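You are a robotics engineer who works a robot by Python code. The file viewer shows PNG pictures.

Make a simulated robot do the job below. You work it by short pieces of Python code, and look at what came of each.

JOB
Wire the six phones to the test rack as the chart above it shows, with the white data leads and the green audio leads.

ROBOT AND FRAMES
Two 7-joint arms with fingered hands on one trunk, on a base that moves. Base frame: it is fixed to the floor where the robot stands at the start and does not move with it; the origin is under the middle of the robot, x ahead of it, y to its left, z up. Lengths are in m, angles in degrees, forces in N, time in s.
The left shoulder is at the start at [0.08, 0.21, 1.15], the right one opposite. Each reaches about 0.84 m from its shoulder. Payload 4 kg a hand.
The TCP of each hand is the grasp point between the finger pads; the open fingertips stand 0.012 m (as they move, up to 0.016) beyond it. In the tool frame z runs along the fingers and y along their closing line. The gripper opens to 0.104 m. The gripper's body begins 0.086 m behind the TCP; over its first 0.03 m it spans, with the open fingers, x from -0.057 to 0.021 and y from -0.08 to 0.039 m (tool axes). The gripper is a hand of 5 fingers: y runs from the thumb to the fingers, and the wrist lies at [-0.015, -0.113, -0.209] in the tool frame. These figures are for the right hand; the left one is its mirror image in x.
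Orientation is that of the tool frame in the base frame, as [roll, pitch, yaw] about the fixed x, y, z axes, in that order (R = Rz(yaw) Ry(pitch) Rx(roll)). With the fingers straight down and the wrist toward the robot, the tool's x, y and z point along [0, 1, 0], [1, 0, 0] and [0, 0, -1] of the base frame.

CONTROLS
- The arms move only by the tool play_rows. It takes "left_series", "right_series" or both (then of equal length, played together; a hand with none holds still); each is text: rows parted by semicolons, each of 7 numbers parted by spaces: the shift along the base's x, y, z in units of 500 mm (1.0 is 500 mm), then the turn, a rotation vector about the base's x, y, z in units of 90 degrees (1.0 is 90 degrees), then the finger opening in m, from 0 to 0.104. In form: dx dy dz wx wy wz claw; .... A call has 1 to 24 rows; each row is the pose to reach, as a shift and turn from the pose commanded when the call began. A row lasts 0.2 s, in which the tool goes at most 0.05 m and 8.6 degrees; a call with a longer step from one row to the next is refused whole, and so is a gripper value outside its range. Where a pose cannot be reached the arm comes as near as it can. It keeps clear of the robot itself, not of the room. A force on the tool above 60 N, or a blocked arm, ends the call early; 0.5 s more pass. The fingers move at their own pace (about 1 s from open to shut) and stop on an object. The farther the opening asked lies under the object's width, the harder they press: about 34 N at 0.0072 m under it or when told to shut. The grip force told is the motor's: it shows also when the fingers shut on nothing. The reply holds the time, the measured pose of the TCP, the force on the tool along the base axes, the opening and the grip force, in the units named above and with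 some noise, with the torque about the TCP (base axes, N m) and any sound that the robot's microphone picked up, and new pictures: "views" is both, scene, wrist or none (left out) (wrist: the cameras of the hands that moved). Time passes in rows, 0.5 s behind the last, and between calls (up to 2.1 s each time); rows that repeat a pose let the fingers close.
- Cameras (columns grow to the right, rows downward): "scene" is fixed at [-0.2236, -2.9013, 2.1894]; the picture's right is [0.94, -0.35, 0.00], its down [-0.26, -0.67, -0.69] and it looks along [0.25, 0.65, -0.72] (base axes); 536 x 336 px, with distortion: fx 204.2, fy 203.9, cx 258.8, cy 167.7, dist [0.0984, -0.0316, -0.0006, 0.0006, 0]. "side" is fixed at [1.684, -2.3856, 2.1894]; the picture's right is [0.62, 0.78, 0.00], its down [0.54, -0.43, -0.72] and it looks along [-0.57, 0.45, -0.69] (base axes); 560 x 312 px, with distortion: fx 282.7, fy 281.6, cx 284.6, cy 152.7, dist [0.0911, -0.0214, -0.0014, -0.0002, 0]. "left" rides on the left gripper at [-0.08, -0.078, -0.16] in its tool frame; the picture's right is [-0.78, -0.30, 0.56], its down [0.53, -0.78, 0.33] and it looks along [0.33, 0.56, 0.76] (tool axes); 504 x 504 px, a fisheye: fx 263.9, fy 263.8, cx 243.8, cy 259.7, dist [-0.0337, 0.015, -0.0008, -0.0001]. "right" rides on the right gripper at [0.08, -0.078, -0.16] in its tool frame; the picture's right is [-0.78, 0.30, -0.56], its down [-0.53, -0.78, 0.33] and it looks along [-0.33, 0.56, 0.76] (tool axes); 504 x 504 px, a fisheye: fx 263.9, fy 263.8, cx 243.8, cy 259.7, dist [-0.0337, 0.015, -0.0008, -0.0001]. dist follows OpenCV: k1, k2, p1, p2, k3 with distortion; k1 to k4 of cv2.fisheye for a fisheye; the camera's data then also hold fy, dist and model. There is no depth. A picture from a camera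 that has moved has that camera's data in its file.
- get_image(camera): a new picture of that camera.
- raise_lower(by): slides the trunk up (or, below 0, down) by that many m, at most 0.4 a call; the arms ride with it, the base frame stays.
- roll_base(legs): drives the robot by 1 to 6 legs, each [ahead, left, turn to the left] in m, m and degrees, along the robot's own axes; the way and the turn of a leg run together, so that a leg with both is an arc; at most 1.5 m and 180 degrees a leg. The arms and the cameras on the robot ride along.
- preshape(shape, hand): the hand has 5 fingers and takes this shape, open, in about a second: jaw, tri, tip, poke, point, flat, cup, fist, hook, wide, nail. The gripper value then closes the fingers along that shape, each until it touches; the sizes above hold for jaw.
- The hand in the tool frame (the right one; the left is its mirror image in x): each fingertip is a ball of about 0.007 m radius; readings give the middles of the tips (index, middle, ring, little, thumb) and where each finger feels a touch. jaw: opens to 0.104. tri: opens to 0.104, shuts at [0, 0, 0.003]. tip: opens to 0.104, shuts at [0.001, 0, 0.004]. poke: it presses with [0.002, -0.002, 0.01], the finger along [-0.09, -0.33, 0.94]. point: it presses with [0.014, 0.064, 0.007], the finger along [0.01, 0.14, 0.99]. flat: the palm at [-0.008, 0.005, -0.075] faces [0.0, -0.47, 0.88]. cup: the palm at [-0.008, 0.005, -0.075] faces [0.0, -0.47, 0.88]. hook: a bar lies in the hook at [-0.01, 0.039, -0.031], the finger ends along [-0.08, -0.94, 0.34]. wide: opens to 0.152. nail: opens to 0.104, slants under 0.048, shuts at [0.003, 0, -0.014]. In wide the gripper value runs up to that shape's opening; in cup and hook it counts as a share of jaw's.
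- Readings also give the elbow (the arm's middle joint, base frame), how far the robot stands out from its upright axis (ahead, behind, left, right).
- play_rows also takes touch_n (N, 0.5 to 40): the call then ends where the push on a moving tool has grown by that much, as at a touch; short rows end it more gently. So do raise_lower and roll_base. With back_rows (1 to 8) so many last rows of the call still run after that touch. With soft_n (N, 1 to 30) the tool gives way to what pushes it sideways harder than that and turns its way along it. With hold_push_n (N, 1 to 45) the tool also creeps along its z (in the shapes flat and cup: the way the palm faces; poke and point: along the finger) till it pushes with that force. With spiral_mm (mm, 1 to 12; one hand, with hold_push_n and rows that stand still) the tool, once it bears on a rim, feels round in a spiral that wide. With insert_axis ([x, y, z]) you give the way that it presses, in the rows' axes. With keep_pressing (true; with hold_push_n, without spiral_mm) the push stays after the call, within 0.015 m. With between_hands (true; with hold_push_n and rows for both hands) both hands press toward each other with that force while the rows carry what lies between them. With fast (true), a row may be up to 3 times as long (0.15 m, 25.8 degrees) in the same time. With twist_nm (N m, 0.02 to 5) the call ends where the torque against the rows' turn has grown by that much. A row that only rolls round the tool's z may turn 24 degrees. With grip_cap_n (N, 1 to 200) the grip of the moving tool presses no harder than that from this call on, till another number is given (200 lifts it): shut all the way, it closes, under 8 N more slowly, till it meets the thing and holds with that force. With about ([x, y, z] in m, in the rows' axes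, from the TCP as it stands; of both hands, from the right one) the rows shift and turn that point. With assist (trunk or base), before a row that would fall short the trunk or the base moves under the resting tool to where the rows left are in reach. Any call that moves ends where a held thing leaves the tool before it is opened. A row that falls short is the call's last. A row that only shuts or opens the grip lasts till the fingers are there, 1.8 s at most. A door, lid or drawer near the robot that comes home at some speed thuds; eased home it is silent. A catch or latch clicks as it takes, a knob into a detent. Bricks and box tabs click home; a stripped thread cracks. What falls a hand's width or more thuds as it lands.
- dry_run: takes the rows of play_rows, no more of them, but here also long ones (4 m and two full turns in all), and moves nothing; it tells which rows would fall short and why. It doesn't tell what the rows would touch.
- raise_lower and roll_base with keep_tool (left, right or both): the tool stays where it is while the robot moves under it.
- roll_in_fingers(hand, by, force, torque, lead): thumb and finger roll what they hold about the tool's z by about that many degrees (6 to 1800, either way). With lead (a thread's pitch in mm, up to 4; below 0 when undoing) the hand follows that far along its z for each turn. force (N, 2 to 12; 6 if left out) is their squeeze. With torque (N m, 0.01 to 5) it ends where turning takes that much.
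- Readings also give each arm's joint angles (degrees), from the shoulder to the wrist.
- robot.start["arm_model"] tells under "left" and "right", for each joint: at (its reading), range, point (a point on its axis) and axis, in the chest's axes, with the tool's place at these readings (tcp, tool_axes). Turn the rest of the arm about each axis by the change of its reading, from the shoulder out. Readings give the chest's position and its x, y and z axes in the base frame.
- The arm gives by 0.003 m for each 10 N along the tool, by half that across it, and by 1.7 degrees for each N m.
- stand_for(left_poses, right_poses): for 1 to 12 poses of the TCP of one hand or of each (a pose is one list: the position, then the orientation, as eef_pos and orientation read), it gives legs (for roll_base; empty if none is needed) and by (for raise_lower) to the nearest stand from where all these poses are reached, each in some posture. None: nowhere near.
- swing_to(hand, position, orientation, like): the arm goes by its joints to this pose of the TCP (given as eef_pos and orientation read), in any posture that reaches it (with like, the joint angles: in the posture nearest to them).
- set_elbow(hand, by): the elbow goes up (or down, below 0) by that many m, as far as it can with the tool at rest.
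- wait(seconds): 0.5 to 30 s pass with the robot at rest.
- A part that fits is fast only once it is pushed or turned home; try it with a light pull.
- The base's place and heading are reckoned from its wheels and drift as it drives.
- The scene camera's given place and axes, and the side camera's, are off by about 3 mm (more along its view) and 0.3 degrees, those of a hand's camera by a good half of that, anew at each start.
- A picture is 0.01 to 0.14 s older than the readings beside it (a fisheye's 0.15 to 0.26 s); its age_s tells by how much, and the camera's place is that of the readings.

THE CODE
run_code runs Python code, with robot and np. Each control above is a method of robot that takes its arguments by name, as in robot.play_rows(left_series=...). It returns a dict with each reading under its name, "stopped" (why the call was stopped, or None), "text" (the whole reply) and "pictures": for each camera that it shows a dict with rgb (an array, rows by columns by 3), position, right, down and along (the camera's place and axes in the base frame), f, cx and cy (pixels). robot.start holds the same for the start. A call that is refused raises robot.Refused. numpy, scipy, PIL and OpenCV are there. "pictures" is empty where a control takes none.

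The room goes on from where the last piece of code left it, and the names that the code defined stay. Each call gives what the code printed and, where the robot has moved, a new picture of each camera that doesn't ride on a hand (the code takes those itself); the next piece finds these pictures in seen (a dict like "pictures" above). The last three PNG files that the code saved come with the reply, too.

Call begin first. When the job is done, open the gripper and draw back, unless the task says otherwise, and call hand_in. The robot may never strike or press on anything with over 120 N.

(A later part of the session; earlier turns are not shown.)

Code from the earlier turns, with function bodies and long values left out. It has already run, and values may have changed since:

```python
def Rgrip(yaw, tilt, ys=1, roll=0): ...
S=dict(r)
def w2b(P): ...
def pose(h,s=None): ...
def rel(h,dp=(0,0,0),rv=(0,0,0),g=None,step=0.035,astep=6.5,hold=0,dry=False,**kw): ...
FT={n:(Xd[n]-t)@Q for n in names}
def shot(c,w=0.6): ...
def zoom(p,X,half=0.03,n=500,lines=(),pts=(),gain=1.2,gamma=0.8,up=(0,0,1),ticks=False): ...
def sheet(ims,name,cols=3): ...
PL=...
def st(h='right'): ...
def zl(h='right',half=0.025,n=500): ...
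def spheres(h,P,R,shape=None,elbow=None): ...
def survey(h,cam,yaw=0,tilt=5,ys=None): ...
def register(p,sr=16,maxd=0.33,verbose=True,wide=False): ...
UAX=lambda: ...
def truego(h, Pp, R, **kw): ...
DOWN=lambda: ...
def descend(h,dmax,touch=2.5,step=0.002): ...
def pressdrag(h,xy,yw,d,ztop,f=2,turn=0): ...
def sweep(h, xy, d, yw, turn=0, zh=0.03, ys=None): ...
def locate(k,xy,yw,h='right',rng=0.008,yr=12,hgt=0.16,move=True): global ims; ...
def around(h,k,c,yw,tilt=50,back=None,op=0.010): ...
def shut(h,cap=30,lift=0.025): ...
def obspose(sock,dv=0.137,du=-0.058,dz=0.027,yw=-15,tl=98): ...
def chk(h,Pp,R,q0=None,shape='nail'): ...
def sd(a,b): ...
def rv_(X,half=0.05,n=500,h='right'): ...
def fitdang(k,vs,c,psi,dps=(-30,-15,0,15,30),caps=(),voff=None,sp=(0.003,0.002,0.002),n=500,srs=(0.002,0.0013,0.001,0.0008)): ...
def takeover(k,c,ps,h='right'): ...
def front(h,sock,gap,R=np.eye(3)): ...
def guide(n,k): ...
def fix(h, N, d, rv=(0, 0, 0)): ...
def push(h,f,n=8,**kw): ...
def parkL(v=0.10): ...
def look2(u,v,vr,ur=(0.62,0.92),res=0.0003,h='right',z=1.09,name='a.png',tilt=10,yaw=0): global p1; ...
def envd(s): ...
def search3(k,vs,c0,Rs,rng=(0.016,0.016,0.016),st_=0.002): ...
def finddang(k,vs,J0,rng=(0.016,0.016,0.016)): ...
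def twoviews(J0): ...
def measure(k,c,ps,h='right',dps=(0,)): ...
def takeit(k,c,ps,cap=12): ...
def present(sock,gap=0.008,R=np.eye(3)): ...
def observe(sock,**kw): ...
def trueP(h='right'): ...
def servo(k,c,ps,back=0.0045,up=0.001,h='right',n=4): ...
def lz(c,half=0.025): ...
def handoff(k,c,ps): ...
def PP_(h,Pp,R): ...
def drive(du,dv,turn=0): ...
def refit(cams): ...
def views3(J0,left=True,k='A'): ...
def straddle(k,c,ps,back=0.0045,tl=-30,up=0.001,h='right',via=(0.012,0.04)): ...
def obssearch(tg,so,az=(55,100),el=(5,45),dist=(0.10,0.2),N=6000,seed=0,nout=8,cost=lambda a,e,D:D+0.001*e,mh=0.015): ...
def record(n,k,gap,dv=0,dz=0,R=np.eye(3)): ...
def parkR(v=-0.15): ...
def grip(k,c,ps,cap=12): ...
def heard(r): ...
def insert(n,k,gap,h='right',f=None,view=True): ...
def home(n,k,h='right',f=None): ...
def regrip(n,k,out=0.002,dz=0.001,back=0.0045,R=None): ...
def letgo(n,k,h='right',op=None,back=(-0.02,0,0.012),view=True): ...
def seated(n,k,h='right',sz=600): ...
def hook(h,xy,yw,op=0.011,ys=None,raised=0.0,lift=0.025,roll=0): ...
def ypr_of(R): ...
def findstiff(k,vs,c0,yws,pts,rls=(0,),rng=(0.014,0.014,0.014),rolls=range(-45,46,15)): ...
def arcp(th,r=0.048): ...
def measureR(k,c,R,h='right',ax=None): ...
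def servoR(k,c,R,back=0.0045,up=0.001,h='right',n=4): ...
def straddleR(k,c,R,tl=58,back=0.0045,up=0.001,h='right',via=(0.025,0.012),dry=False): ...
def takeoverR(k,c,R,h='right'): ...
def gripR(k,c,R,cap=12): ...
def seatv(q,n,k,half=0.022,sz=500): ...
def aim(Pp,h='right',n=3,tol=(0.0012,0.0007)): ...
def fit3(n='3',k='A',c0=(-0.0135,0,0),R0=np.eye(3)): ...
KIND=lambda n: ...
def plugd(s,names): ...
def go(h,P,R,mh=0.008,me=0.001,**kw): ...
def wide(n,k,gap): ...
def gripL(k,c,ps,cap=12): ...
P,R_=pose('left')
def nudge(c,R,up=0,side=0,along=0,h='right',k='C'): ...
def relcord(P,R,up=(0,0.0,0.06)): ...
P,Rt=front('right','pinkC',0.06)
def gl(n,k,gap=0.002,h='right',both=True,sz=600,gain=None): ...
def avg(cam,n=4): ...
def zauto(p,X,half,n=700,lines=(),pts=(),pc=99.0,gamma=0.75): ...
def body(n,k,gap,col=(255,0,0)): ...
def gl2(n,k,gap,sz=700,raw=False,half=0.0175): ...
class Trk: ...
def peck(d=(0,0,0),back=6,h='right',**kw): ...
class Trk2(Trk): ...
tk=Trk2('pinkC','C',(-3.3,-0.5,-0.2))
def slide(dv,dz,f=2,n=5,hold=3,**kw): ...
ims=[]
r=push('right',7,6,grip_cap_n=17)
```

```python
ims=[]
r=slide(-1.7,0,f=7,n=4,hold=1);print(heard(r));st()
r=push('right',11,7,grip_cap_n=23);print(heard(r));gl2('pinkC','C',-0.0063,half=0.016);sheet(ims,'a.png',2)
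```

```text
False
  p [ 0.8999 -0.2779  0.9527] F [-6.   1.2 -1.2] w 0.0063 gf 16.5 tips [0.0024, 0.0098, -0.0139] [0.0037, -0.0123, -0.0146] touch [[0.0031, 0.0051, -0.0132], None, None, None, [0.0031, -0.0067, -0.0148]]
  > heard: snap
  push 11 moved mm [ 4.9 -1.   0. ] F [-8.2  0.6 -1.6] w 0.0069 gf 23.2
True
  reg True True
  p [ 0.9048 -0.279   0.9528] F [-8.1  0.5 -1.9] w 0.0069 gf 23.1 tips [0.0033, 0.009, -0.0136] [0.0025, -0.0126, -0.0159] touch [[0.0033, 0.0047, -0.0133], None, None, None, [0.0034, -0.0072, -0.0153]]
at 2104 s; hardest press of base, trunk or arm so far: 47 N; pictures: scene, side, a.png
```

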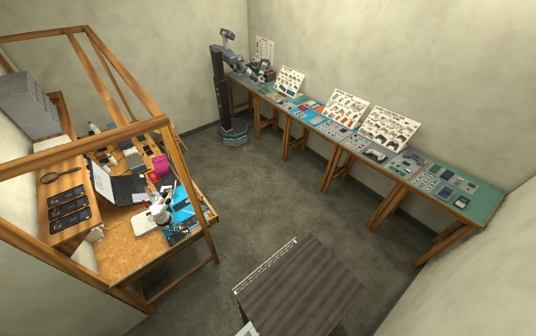

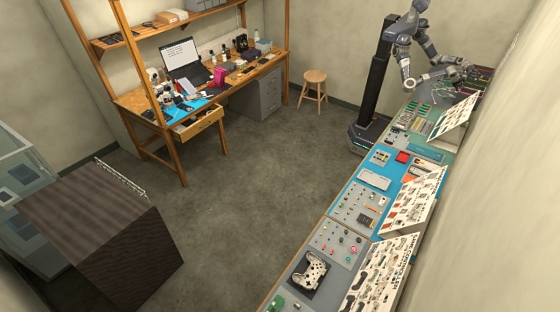

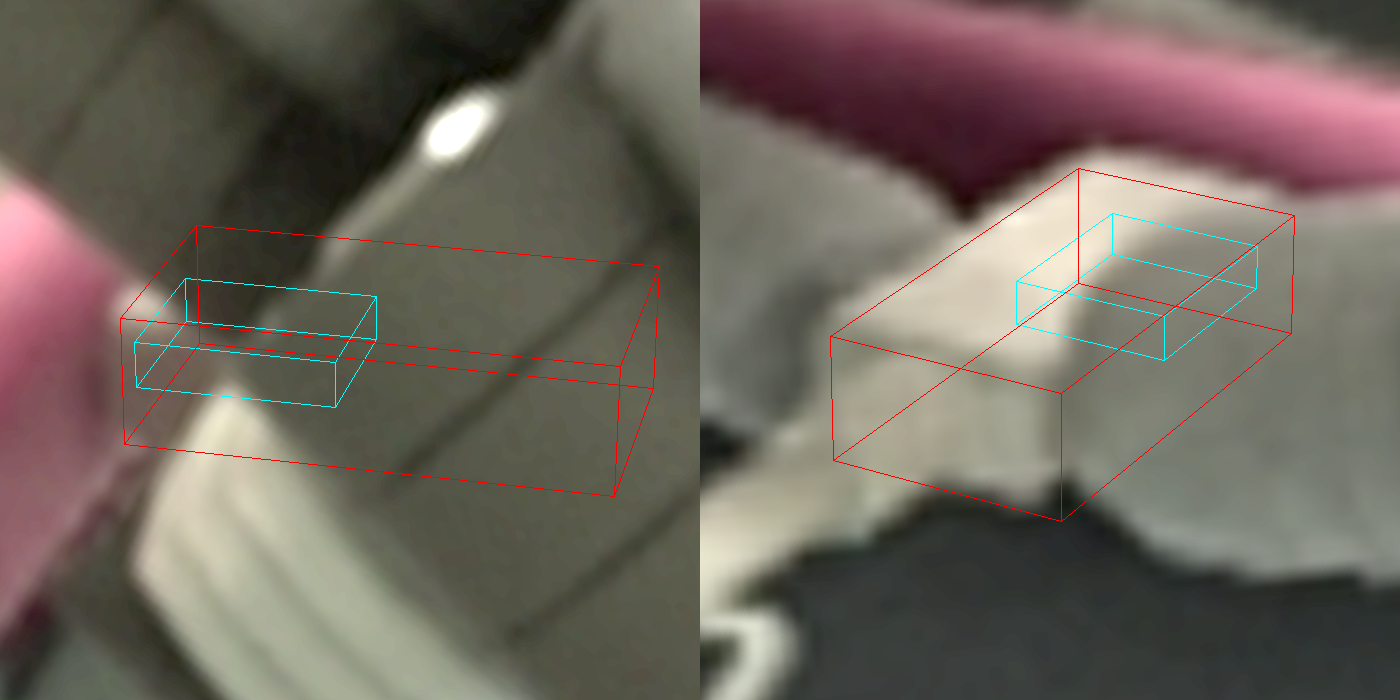

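```python
ims=[]
def seat2(n,k,half=0.024,sz=600):
    for cam in ('left','right'):
        x=avg(cam,2);ims.append(zauto(x,FT[n]+[-0.012,0,0],half,sz,lines=body(n,k,-PL[k]['l'],(0,255,255))));print('  reg',x['ok'])
letgo('pinkC','C',op=0.018,back=(-0.012,0,0.022),view=False);st()
P,R_=pose('right');go('right',P+[-0.03,-0.03,0.02],R_);seat2('pinkC','C',0.03,700);sheet(ims,'a.png',2)
```

```text
push 2 moved mm [-1.1 -1.  -0.1] F [-3.8  0.7 -1.4] w 0.0067 gf 23.2
  p [ 0.9039 -0.28    0.953 ] F [-0.9  0.2 -0.3] w 0.0187 gf 0.1 tips [0.003, 0.0169, -0.0141] [0.003, -0.0174, -0.0151] touch None
  p [ 0.893  -0.2816  0.9747] F [ 0.4 -0.7  0.8] w 0.0187 gf 0.1 tips [0.003, 0.0169, -0.0141] [0.003, -0.0174, -0.0151] touch None
  clear right {'plugs': 0.012, 'hand': 0.001}
Traceback (most recent call last):
  File "code294", line 6, in <module>
    P,R_=pose('right');go('right',P+[-0.03,-0.03,0.02],R_);seat2('pinkC','C',0.03,700);sheet(ims,'a.png',2)
                       ~~^^^^^^^^^^^^^^^^^^^^^^^^^^^^^^^^^
  File "code229", line 4, in go
    if h!='left': return _go0(h,P,R,mh,me,**kw)
                         ~~~~^^^^^^^^^^^^^^^^^^
  File "code48", line 33, in go
    if m['hand']<mh or min(v for k,v in m.items() if k!='hand')<me: raise RuntimeError('too close')
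                                                                    ^^^^^^^^^^^^^^^^^^^^^^^^^^^^^^^
RuntimeError: too close
at 2109 s; hardest press of base, trunk or arm so far: 47 N; pictures: scene, side
```

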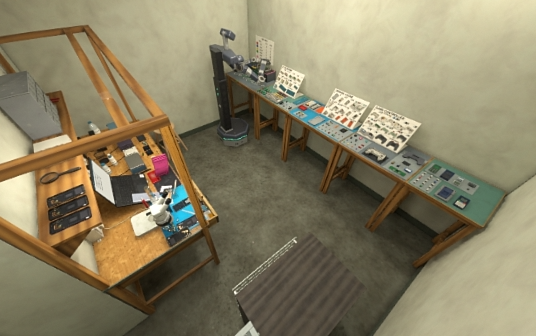

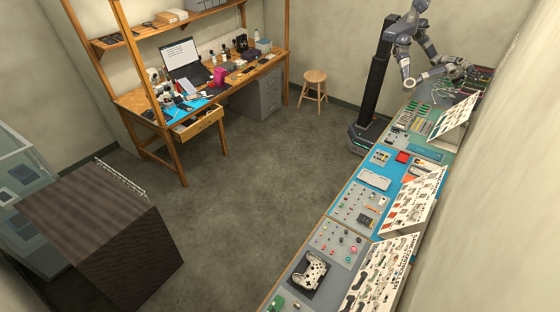

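```python
ims=[]
print(sd(spheres('right',*pose('right')),spheres('left',*pose('left'))));st('left')
rel('right',[-0.02,-0.02,0.003],step=0.008);print(sd(spheres('right',*pose('right')),spheres('left',*pose('left'))))
P,R_=pose('right');go('right',P+[-0.02,-0.03,0.015],R_);seat2('pinkC','C',0.03,700);sheet(ims,'a.png',2)
```

```text
-0.0012710623071126408
  p [ 1.0086 -0.2844  1.0869] F [-0.9 -0.5  0.6] w 0.0219 gf 0.1 tips [-0.0033, 0.0182, -0.0135] [-0.0023, -0.0173, -0.0156] touch None
0.018471586620951125
  reg True
  reg False
at 2112 s; hardest press of base, trunk or arm so far: 47 N; pictures: scene, side, a.png
```

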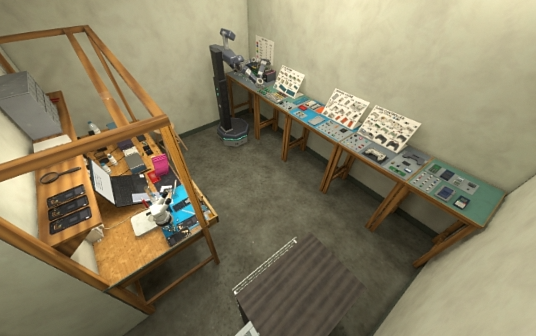

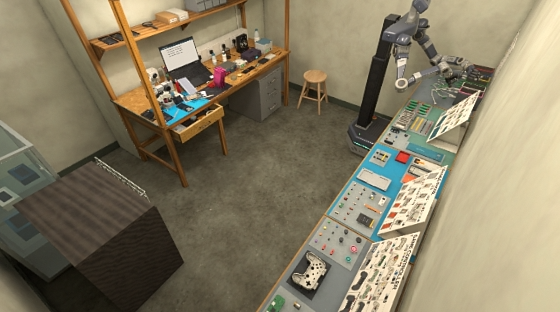

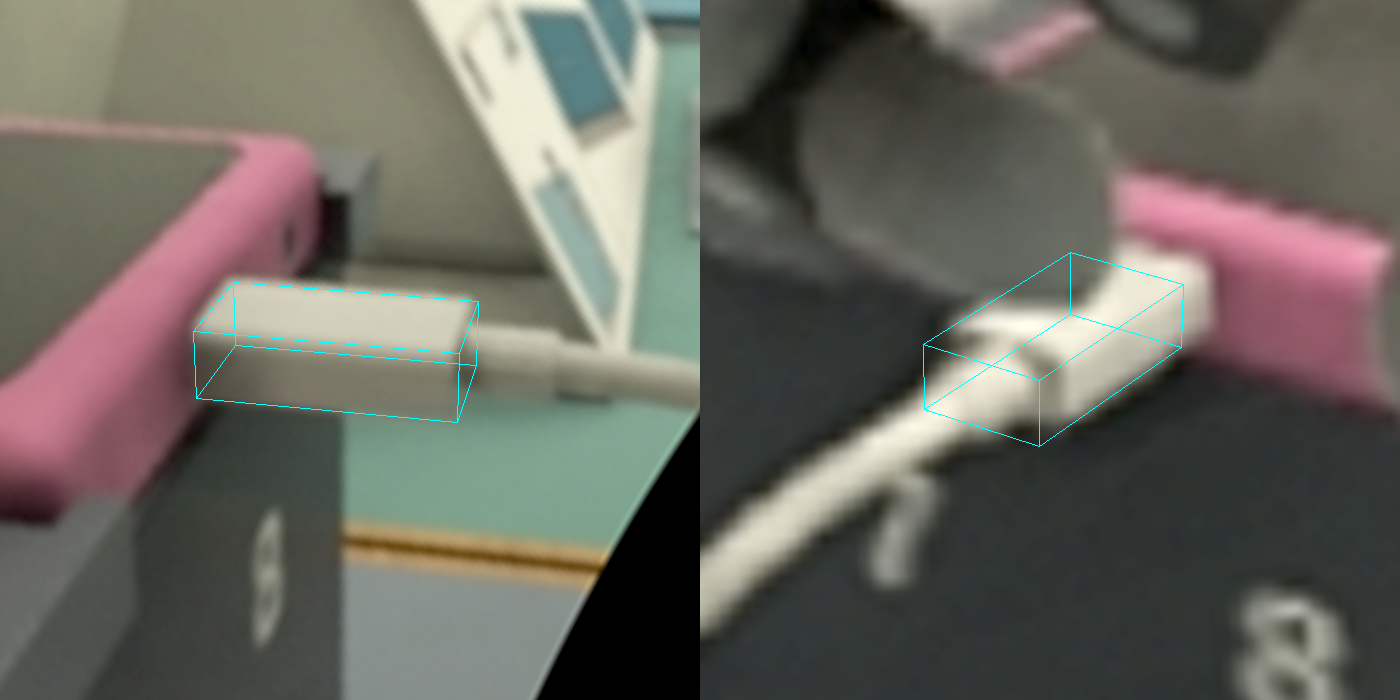

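```python
ims=[]
P,R_=pose('left');go('left',P+[-0.02,0.06,0.02],R_);go('left',np.array([0.90,0.05,1.11]),Rgrip(0,78,-1))
look2(0.68,-0.20,(-0.34,0.10),(0.60,0.92),res=0.00033,z=1.13,name='a.png')
```

```text
reg right 5 0 dTCP mm [0.3 0.7 0.6] drot [-0.02 -0.   -0.  ] med 0.14
at 2121 s; hardest press of base, trunk or arm so far: 47 N; pictures: scene, side, a.png
```

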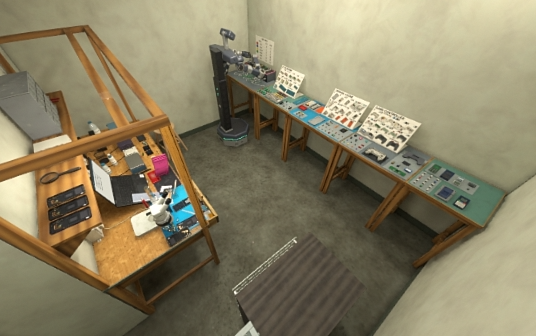

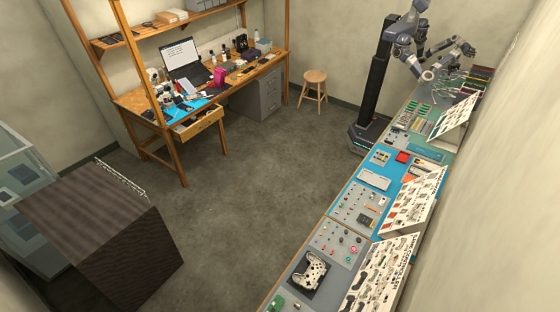

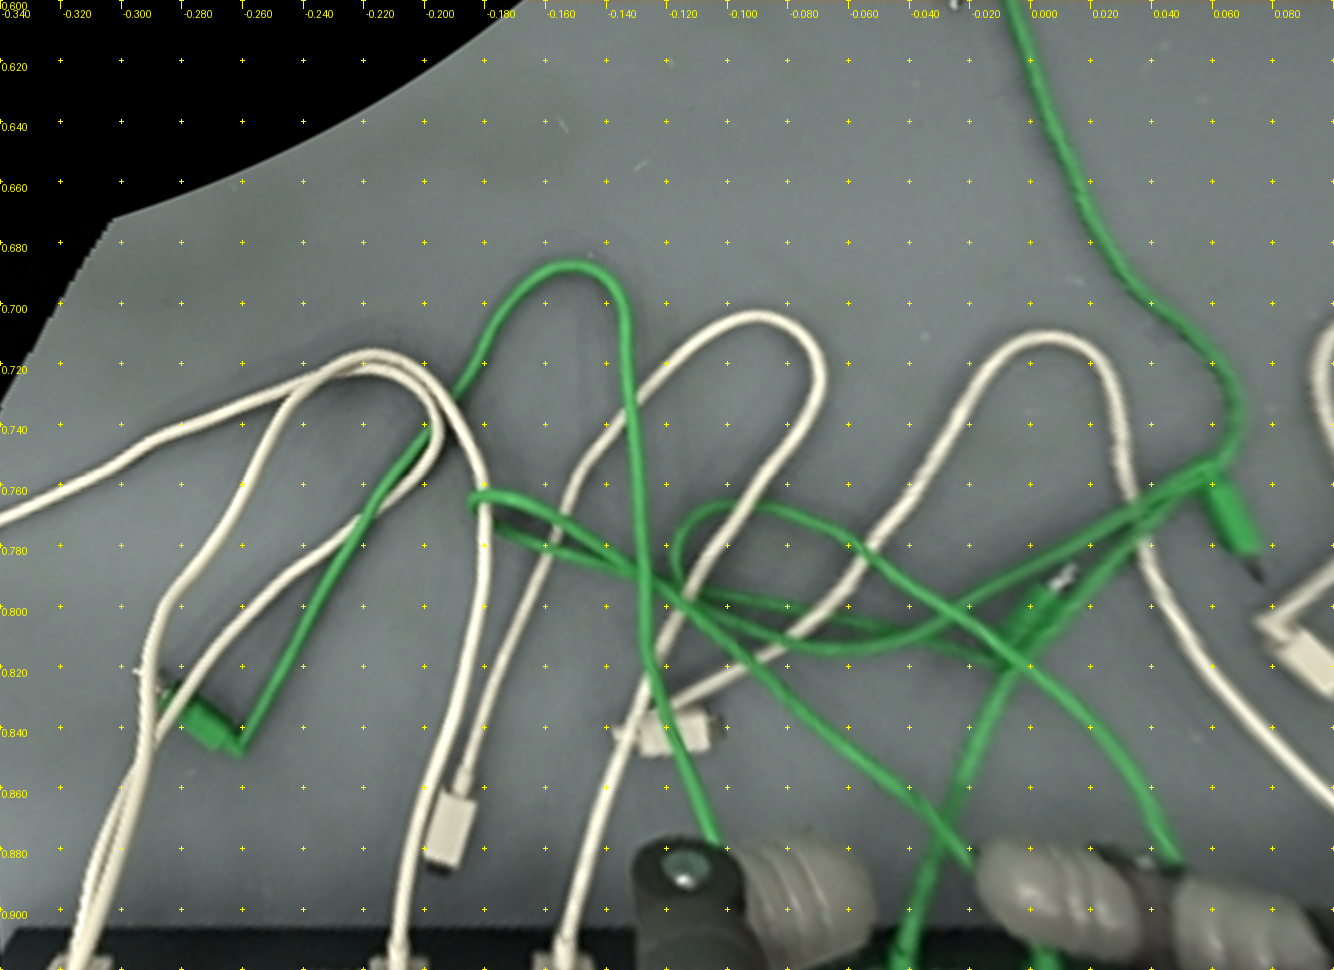

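```python
ims=[]
truego('right',[0.76,-0.36,1.03],Rgrip(-10,25,1),g=0.03)
go('left',np.array([0.80,0.0,1.02]),Rgrip(-20,40,-1));go('left',np.array([0.72,-0.09,0.95]),Rgrip(-55,5,-1));print(S['left_joint angles'],w2b(S['left_elbow']).round(2))
hook('left',(0.7095,-0.1045),-58,op=0.011,lift=0.025);print(w2b(S['left_elbow']).round(3),S['left_joint angles'])
q=rv_(trueP('left'),0.08);sheet(ims,'a.png')
```

```text
elbow -> [0.54 0.12 0.95]
[35.2, 57.6, -64.1, 89.5, 94.9, -111.0, -90.9] [0.61 0.17 1.04]
  hook err mm [0.6 0.2 0. ] False
  p [ 0.7119 -0.1104  0.8436] F [-0.2 -0.   1.9] w 0.0118 gf 0.0 tips [-0.0028, 0.0127, -0.0133] [-0.0022, -0.013, -0.0144] touch [[-0.0059, 0.0167, -0.0067], None, None, None, None]
  p [ 0.712  -0.1103  0.8436] F [0.9 0.6 3.2] w 0.0001 gf 5.7 tips [-0.005, 0.0038, -0.0139] [-0.0029, -0.0083, -0.0147] touch [[-0.0084, 0.007, -0.0069], None, None, None, None]
[0.618 0.169 1.045] [33.3, 57.8, -80.6, 82.9, 93.2, -99.7, -96.4]
at 2142 s; hardest press of base, trunk or arm so far: 47 N; pictures: scene, side, a.png
```

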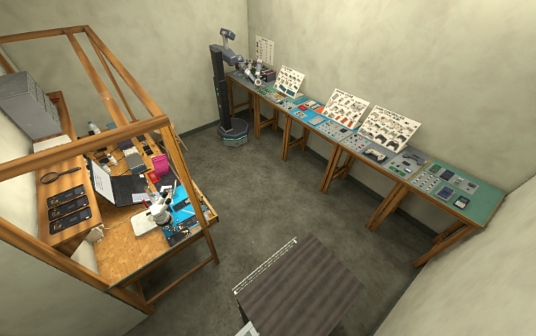

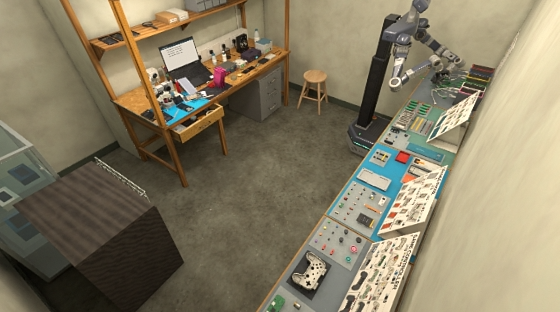

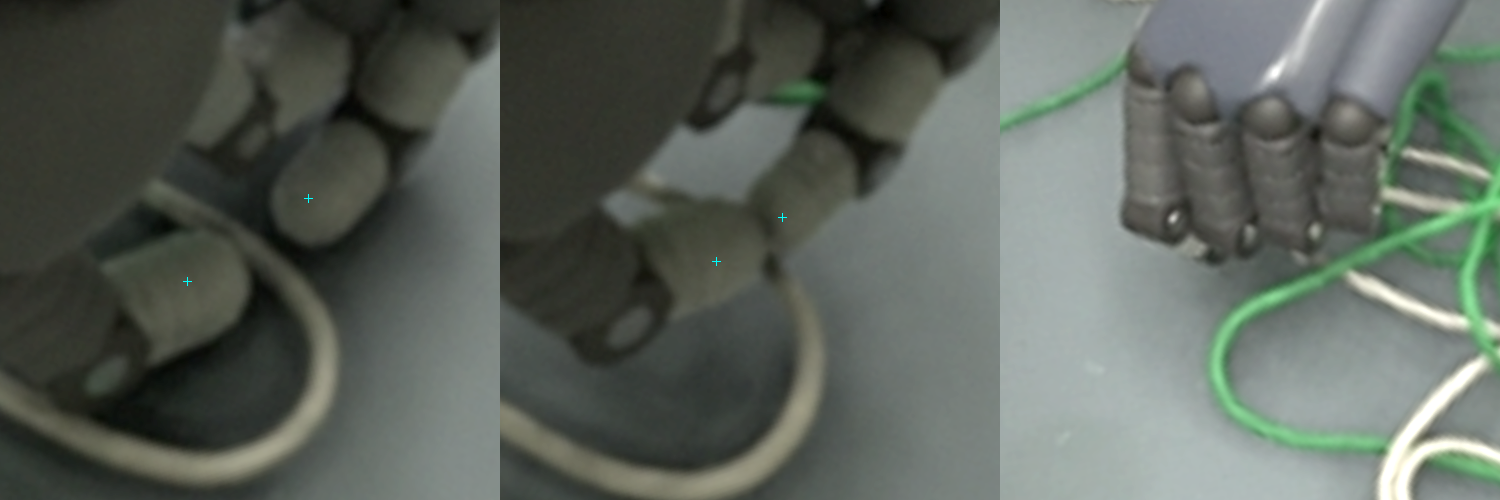

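```python
ims=[]
truego('left',[0.695,-0.06,0.93],Rgrip(-45,5,-1),step=0.008,hold=1);q=rv_([0.76,-0.12,0.90],0.13,600);st('left')
truego('left',[0.71,-0.045,0.995],Rgrip(-35,15,-1),step=0.008,hold=1);q=rv_([0.76,-0.12,0.92],0.13,600);st('left');print(S['left_joint angles'],w2b(S['left_elbow']).round(2))
sheet(ims,'a.png')
```

```text
elbow -> [0.57 0.17 1.  ]
  p [ 0.6983 -0.0656  0.9161] F [ 0.5 -0.7 -0.4] w 0.0001 gf 5.9 tips [-0.0047, 0.0041, -0.0132] [-0.0038, -0.0097, -0.0138] touch None
  elbow -> [0.55 0.18 0.99]
  p [ 0.7168 -0.0509  0.9802] F [ 0.6 -0.7 -0.5] w 0.0001 gf 6.5 tips [-0.0047, 0.0041, -0.0132] [-0.0038, -0.0097, -0.0138] touch None
[55.5, 55.5, -64.9, 105.0, 96.6, -101.3, -81.9] [0.55 0.22 1.03]
at 2151 s; hardest press of base, trunk or arm so far: 47 N; pictures: scene, side, a.png
```

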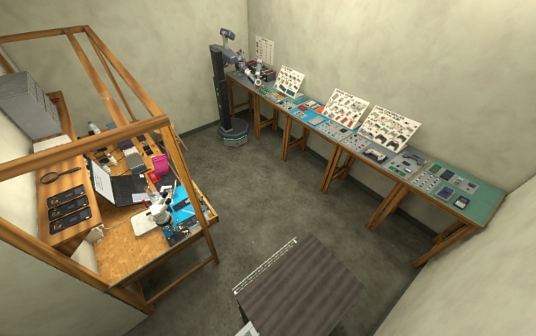

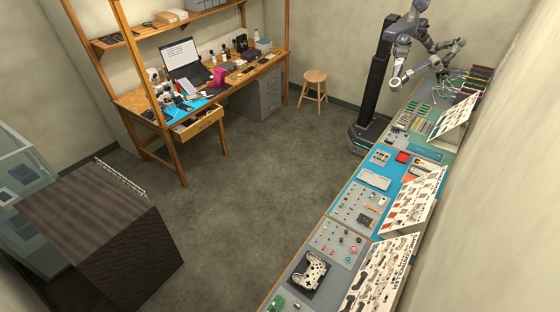

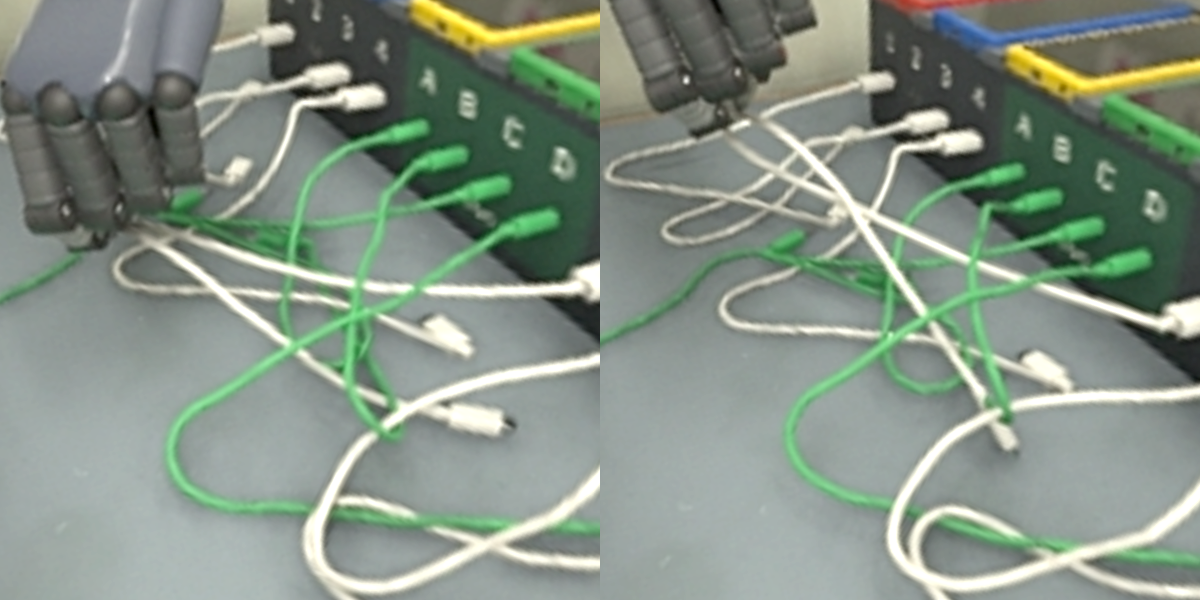

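```python
ims=[]
truego('left',[0.725,-0.055,1.03],Rgrip(-28,24,-1),step=0.008,hold=1);q=rv_([0.77,-0.11,0.94],0.12,600);st('left')
truego('left',[0.74,-0.065,1.06],Rgrip(-25,30,-1),step=0.008,hold=2);q=rv_([0.77,-0.11,0.95],0.12,600);st('left');print(S['left_joint angles'],w2b(S['left_elbow']).round(2))
sheet(ims,'a.png')
```

```text
elbow -> [0.55 0.19 0.99]
  p [ 0.7322 -0.0636  1.0183] F [ 0.7 -0.5 -1.2] w 0.0001 gf 5.3 tips [-0.0047, 0.0041, -0.0132] [-0.0038, -0.0097, -0.0138] touch None
  elbow -> [0.55 0.17 0.99]
  p [ 0.7501 -0.0697  1.0496] F [ 0.3 -0.6 -0.6] w 0.0001 gf 5.8 tips [-0.0047, 0.0041, -0.0132] [-0.0019, -0.009, -0.0135] touch None
[48.7, 51.2, -46.2, 112.2, 89.3, -100.5, -74.6] [0.56 0.19 1.01]
at 2157 s; hardest press of base, trunk or arm so far: 47 N; pictures: scene, side, a.png
```

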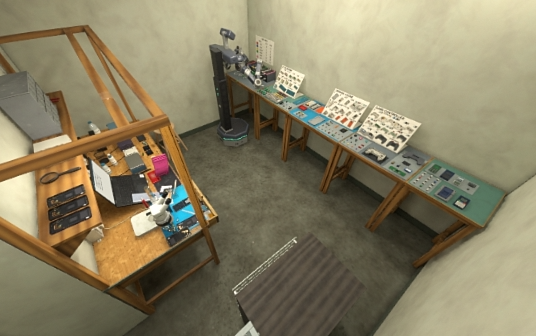

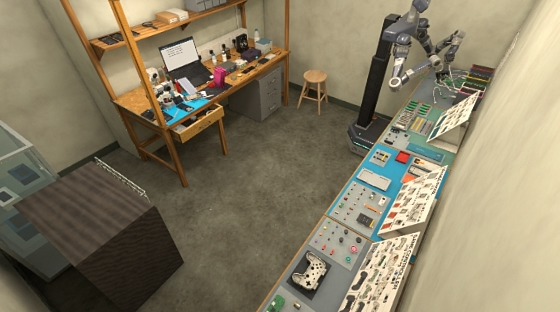

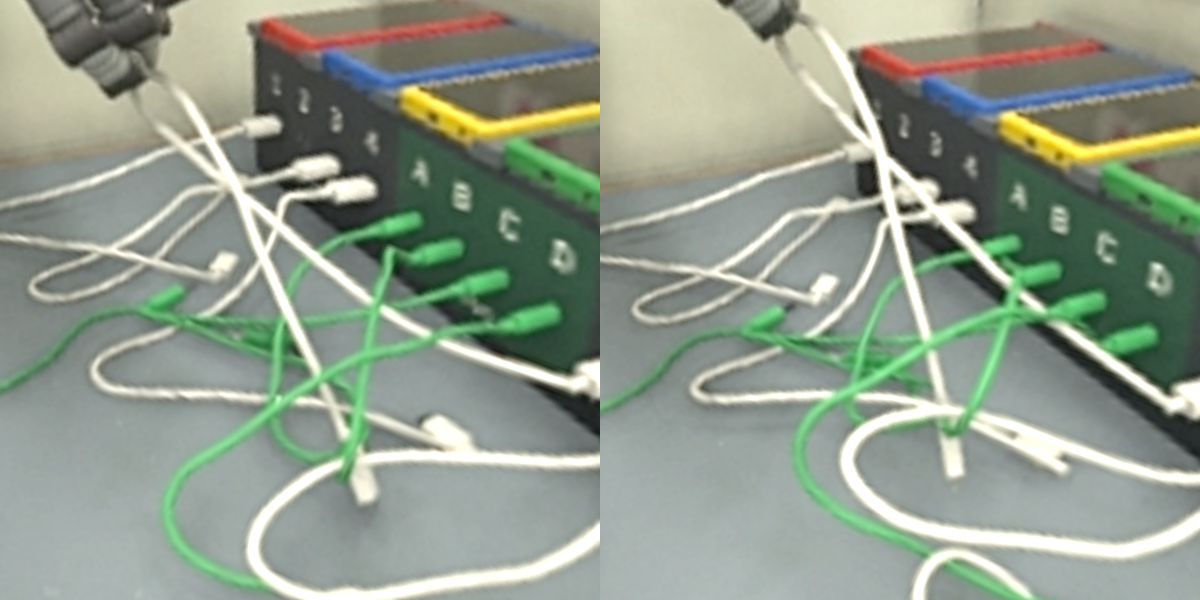

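```python
ims=[]
X=np.array([0.775,-0.135,0.90])
a=survey('right',(0.63,-0.25,1.0),yaw=-15,tilt=42);a=register(a,verbose=False);ims.append(zoom(a,X,0.07,700,gain=1.1))
b=survey('right',(0.62,-0.14,1.0),yaw=-45,tilt=42) if False else None
l=register(shot('left'),verbose=False);ims.append(zoom(l,X,0.07,700,gain=1.1))
sheet(ims,'a.png');print(a['ok'],l['ok'])
```

```text
True False
at 2160 s; hardest press of base, trunk or arm so far: 47 N; pictures: scene, side, a.png
```

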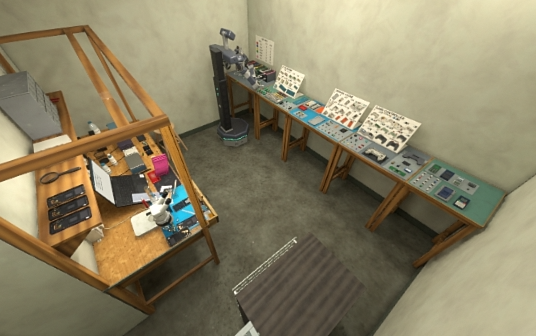

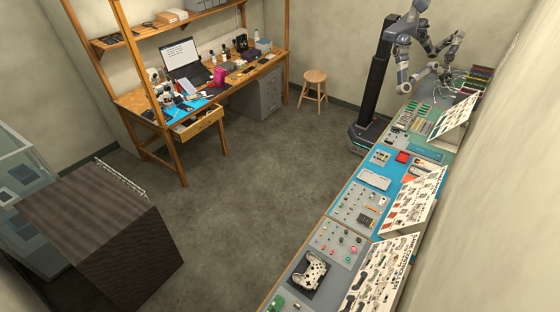

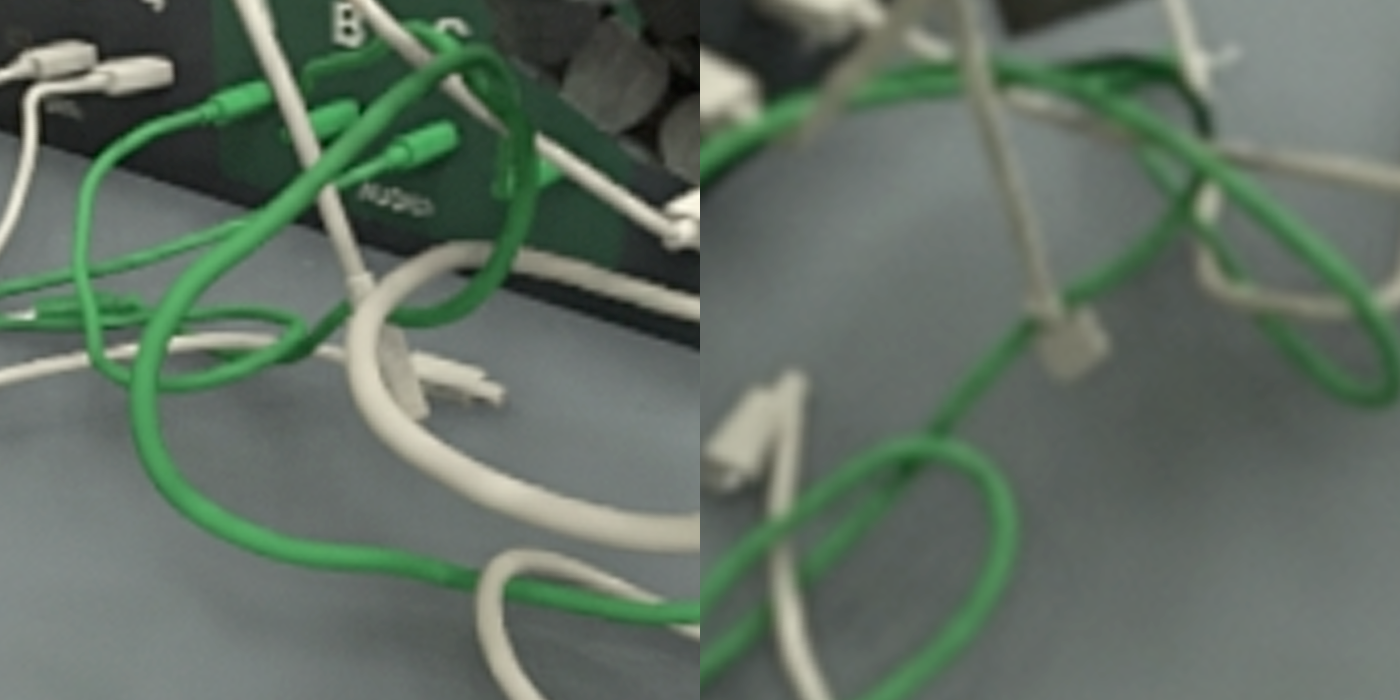

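```python
ims=[]
truego('left',[0.745,-0.06,1.035],Rgrip(-25,30,-1),step=0.012)
truego('left',[0.765,-0.015,1.04],Rgrip(-25,30,-1),step=0.008,hold=1);st('left');rv_(X,0.08,600)
truego('left',[0.78,-0.025,1.065],Rgrip(-25,30,-1),step=0.008,hold=2);st('left');rv_(X,0.08,600);rv_(X+[0,0.03,0],0.08,600,h='left')
sheet(ims,'a.png')
```

```text
p [ 0.7738 -0.0227  1.0288] F [-0.1 -0.3  0.4] w 0.0001 gf 5.8 tips [-0.0047, 0.0041, -0.0132] [-0.0019, -0.009, -0.0135] touch None
  elbow -> [0.56 0.14 0.98]
  p [ 0.7896 -0.0313  1.0556] F [ 0.5 -1.2 -1.5] w 0.0001 gf 6.0 tips [-0.0047, 0.0041, -0.0132] [-0.0019, -0.009, -0.0135] touch None
at 2168 s; hardest press of base, trunk or arm so far: 47 N; pictures: scene, side, a.png
```

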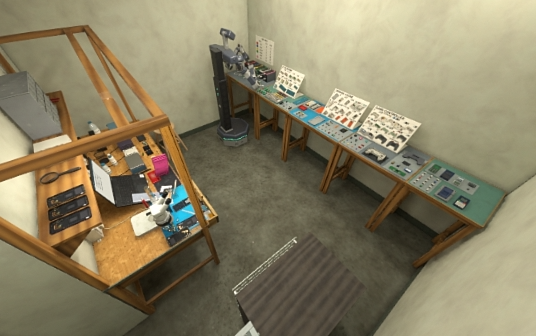

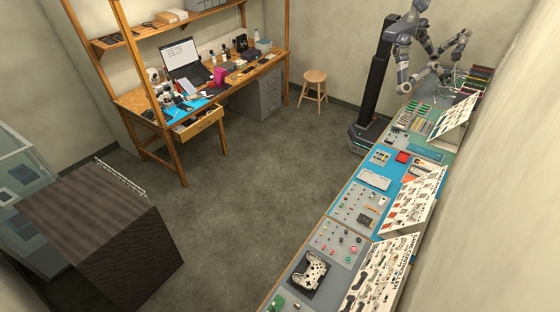

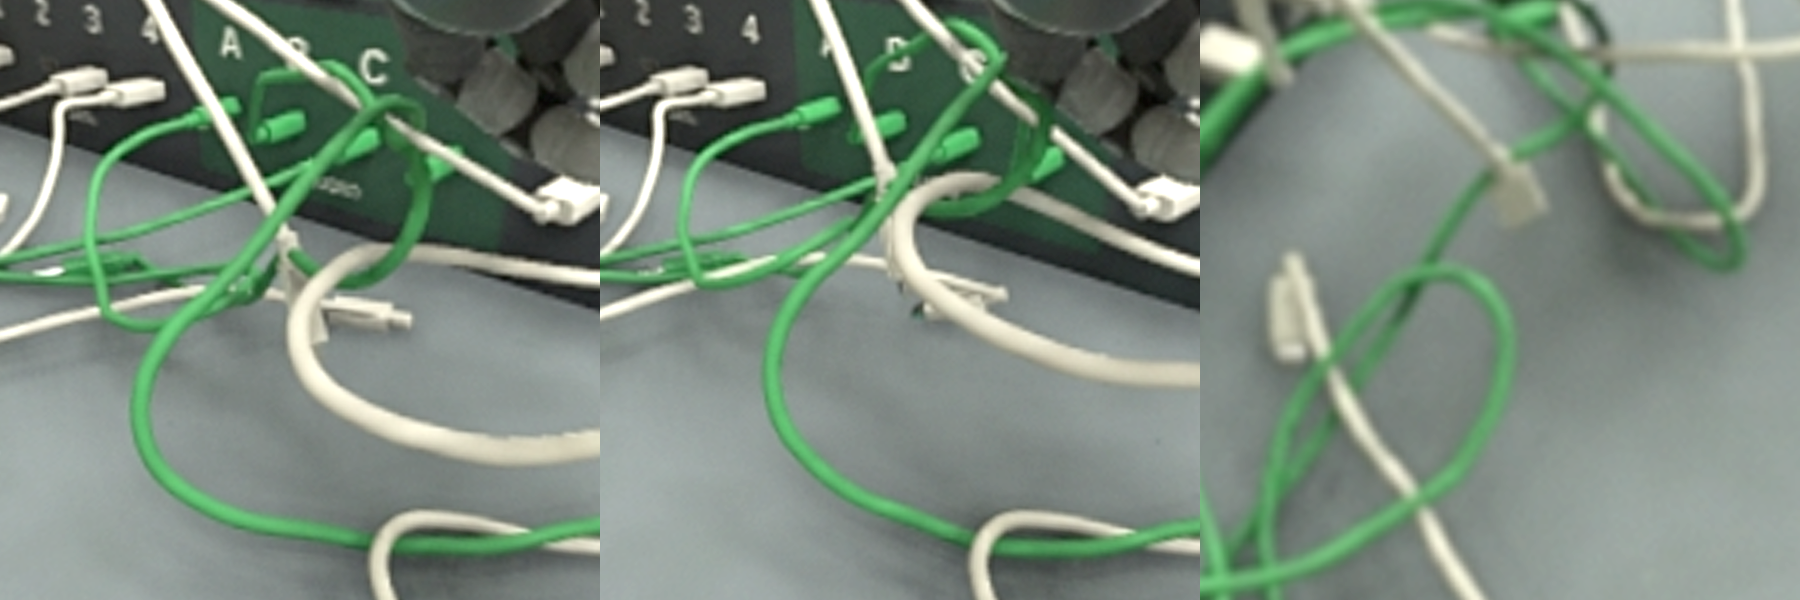

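```python
ims=[]
truego('left',[0.755,-0.04,1.045],Rgrip(-32,25,-1),step=0.008);st('left')
truego('left',[0.715,-0.05,1.0],Rgrip(-45,15,-1),step=0.008,hold=1);st('left');rv_([0.75,-0.11,0.90],0.10,600)
truego('left',[0.68,-0.07,0.94],Rgrip(-45,8,-1),step=0.008,hold=1);st('left');rv_([0.75,-0.11,0.88],0.10,600);rv_([0.73,-0.11,0.88],0.10,600,h='left')
sheet(ims,'a.png')
```

```text
p [ 0.7626 -0.0484  1.0326] F [-0.4 -0.1 -0.9] w 0.0001 gf 5.7 tips [-0.0047, 0.0041, -0.0132] [-0.0019, -0.009, -0.0135] touch None
  elbow -> [0.58 0.17 1.  ]
  p [ 0.7224 -0.0578  0.9874] F [0.6 0.7 0.5] w 0.0001 gf 6.2 tips [-0.0047, 0.0041, -0.0132] [-0.0019, -0.009, -0.0135] touch None
  elbow -> [0.56 0.17 0.99]
  p [ 0.6846 -0.078   0.926 ] F [-0.1 -0.4  0.9] w 0.0001 gf 6.0 tips [-0.0047, 0.0041, -0.0132] [-0.0019, -0.009, -0.0135] touch None
at 2178 s; hardest press of base, trunk or arm so far: 47 N; pictures: scene, side, a.png
```

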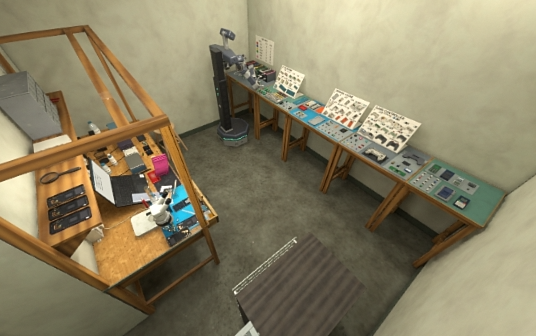

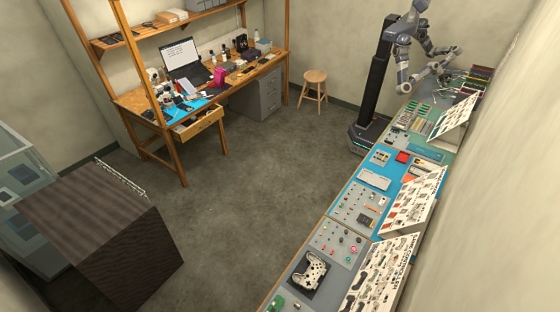

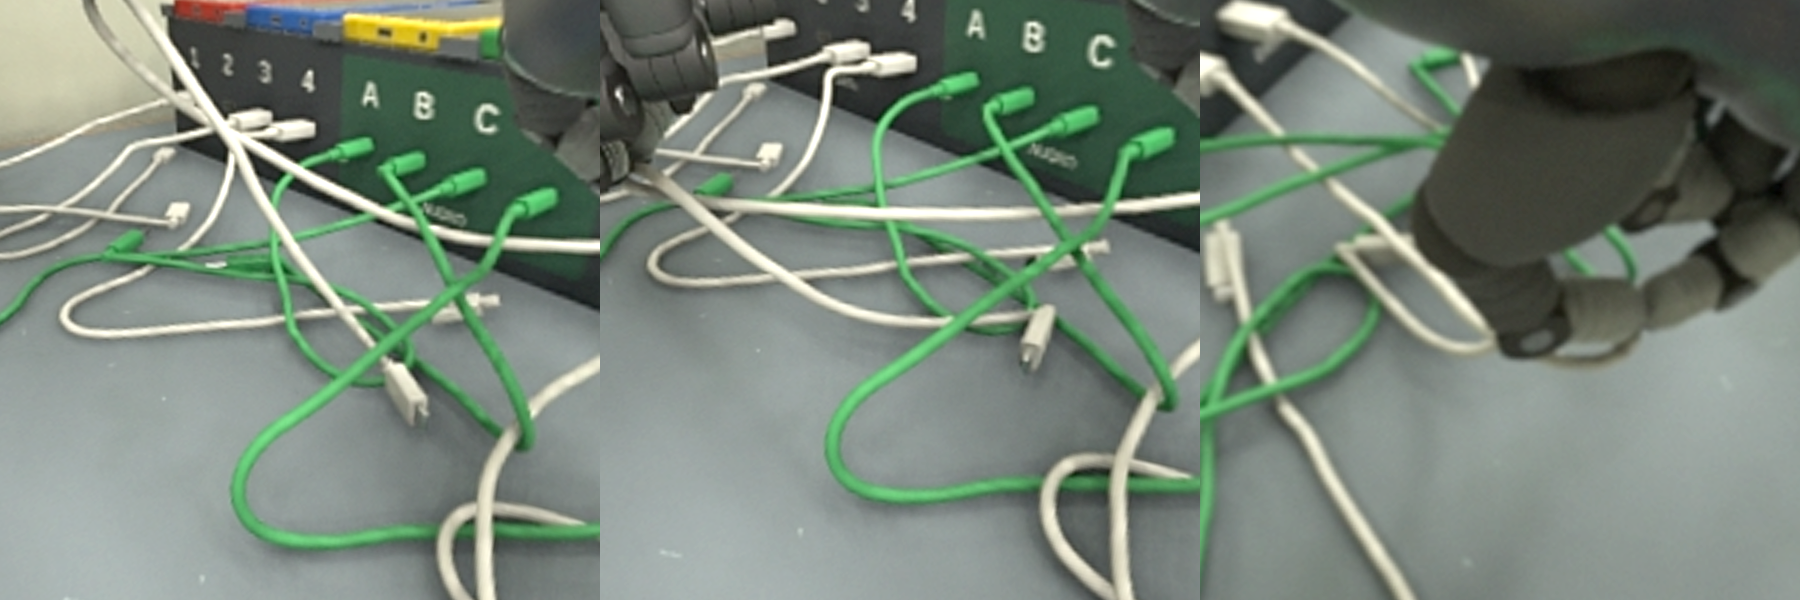

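```python
ims=[]
rel('left',hold=2,grip_cap_n=1.5);st('left')
for i in range(2):
    r=rel('left',[-0.027,0.012,-0.008],step=0.004,touch_n=2.0);st('left');rv_([0.72,-0.09,0.88],0.10,600)
    if r['stopped']: break
zl('left',0.04,600);sheet(ims,'a.png')
```

```text
p [ 0.6847 -0.0779  0.9263] F [-0.1 -0.3  0. ] w 0.0001 gf 2.1 tips [-0.0047, 0.0041, -0.0132] [-0.0019, -0.009, -0.0135] touch None
STOPPED: stopped in row 5 (left hand): the force on the tool changed by as much as was asked; the commanded pose now lies on the row's line, as far along as the tool got
  p [ 0.6713 -0.0723  0.9226] F [ 1.1 -1.8 -0.1] w 0.0001 gf 1.3 tips [-0.0044, 0.0035, -0.0134] [-0.0012, -0.0107, -0.0139] touch None
at 2182 s; hardest press of base, trunk or arm so far: 47 N; pictures: scene, side, a.png
```

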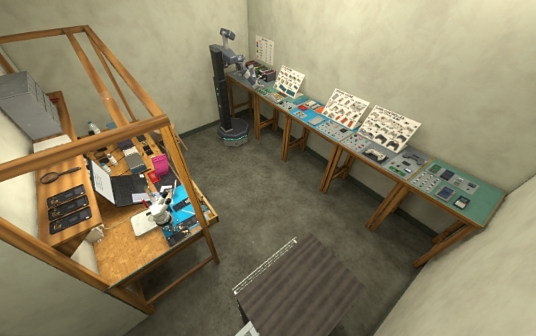

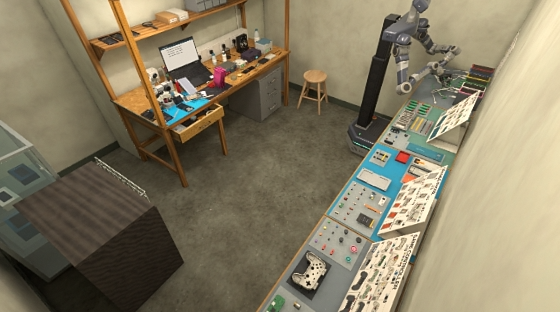

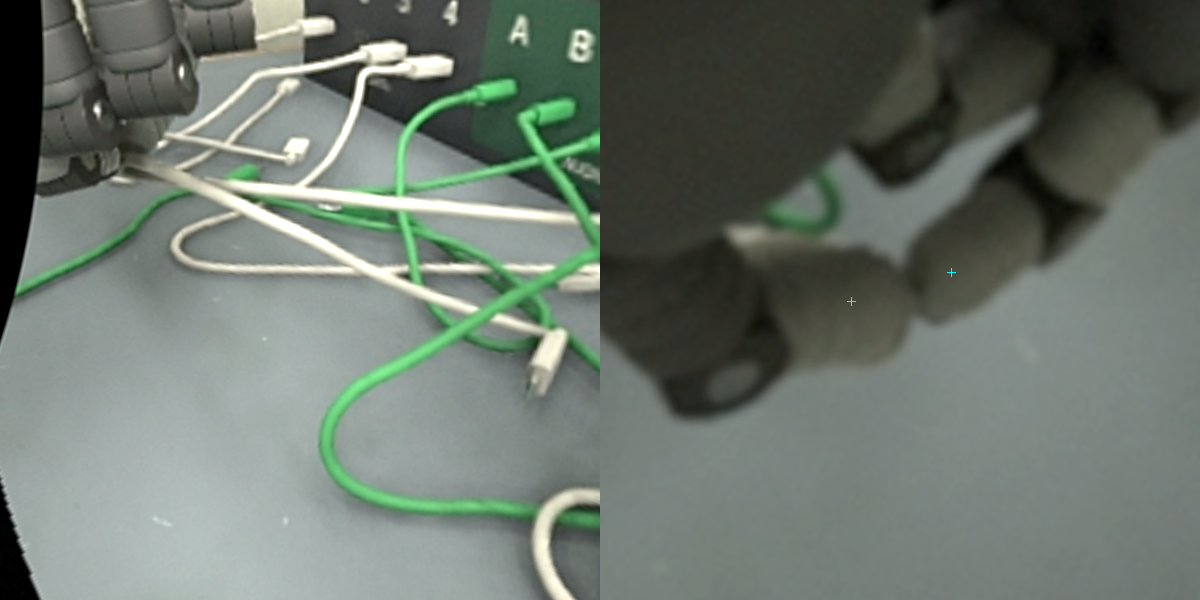

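```python
ims=[]
rel('left',[0.015,0,0],step=0.006,grip_cap_n=6)
truego('left',[0.70,-0.045,0.905],Rgrip(-62,0,-1),step=0.008);print(w2b(S['left_elbow']).round(2),S['left_joint angles'])
truego('left',[0.70,-0.04,0.872],Rgrip(-75,0,-1),step=0.006,hold=1);print(w2b(S['left_elbow']).round(2),S['left_joint angles']);rv_([0.72,-0.09,0.87],0.10,600)
rel('left',g=0.05,hold=3);rel('left',[0,0,0.04],step=0.008);rv_([0.72,-0.09,0.87],0.10,600)
sheet(ims,'a.png')
```

```text
elbow -> [0.54 0.18 0.99]
[0.6  0.2  1.05] [42.3, 59.6, -80.2, 87.5, 95.7, -107.7, -101.9]
  elbow -> [0.59 0.18 1.02]
[0.61 0.19 1.06] [38.5, 60.3, -86.3, 83.0, 92.8, -107.7, -114.8]
at 2193 s; hardest press of base, trunk or arm so far: 47 N; pictures: scene, side, a.png
```

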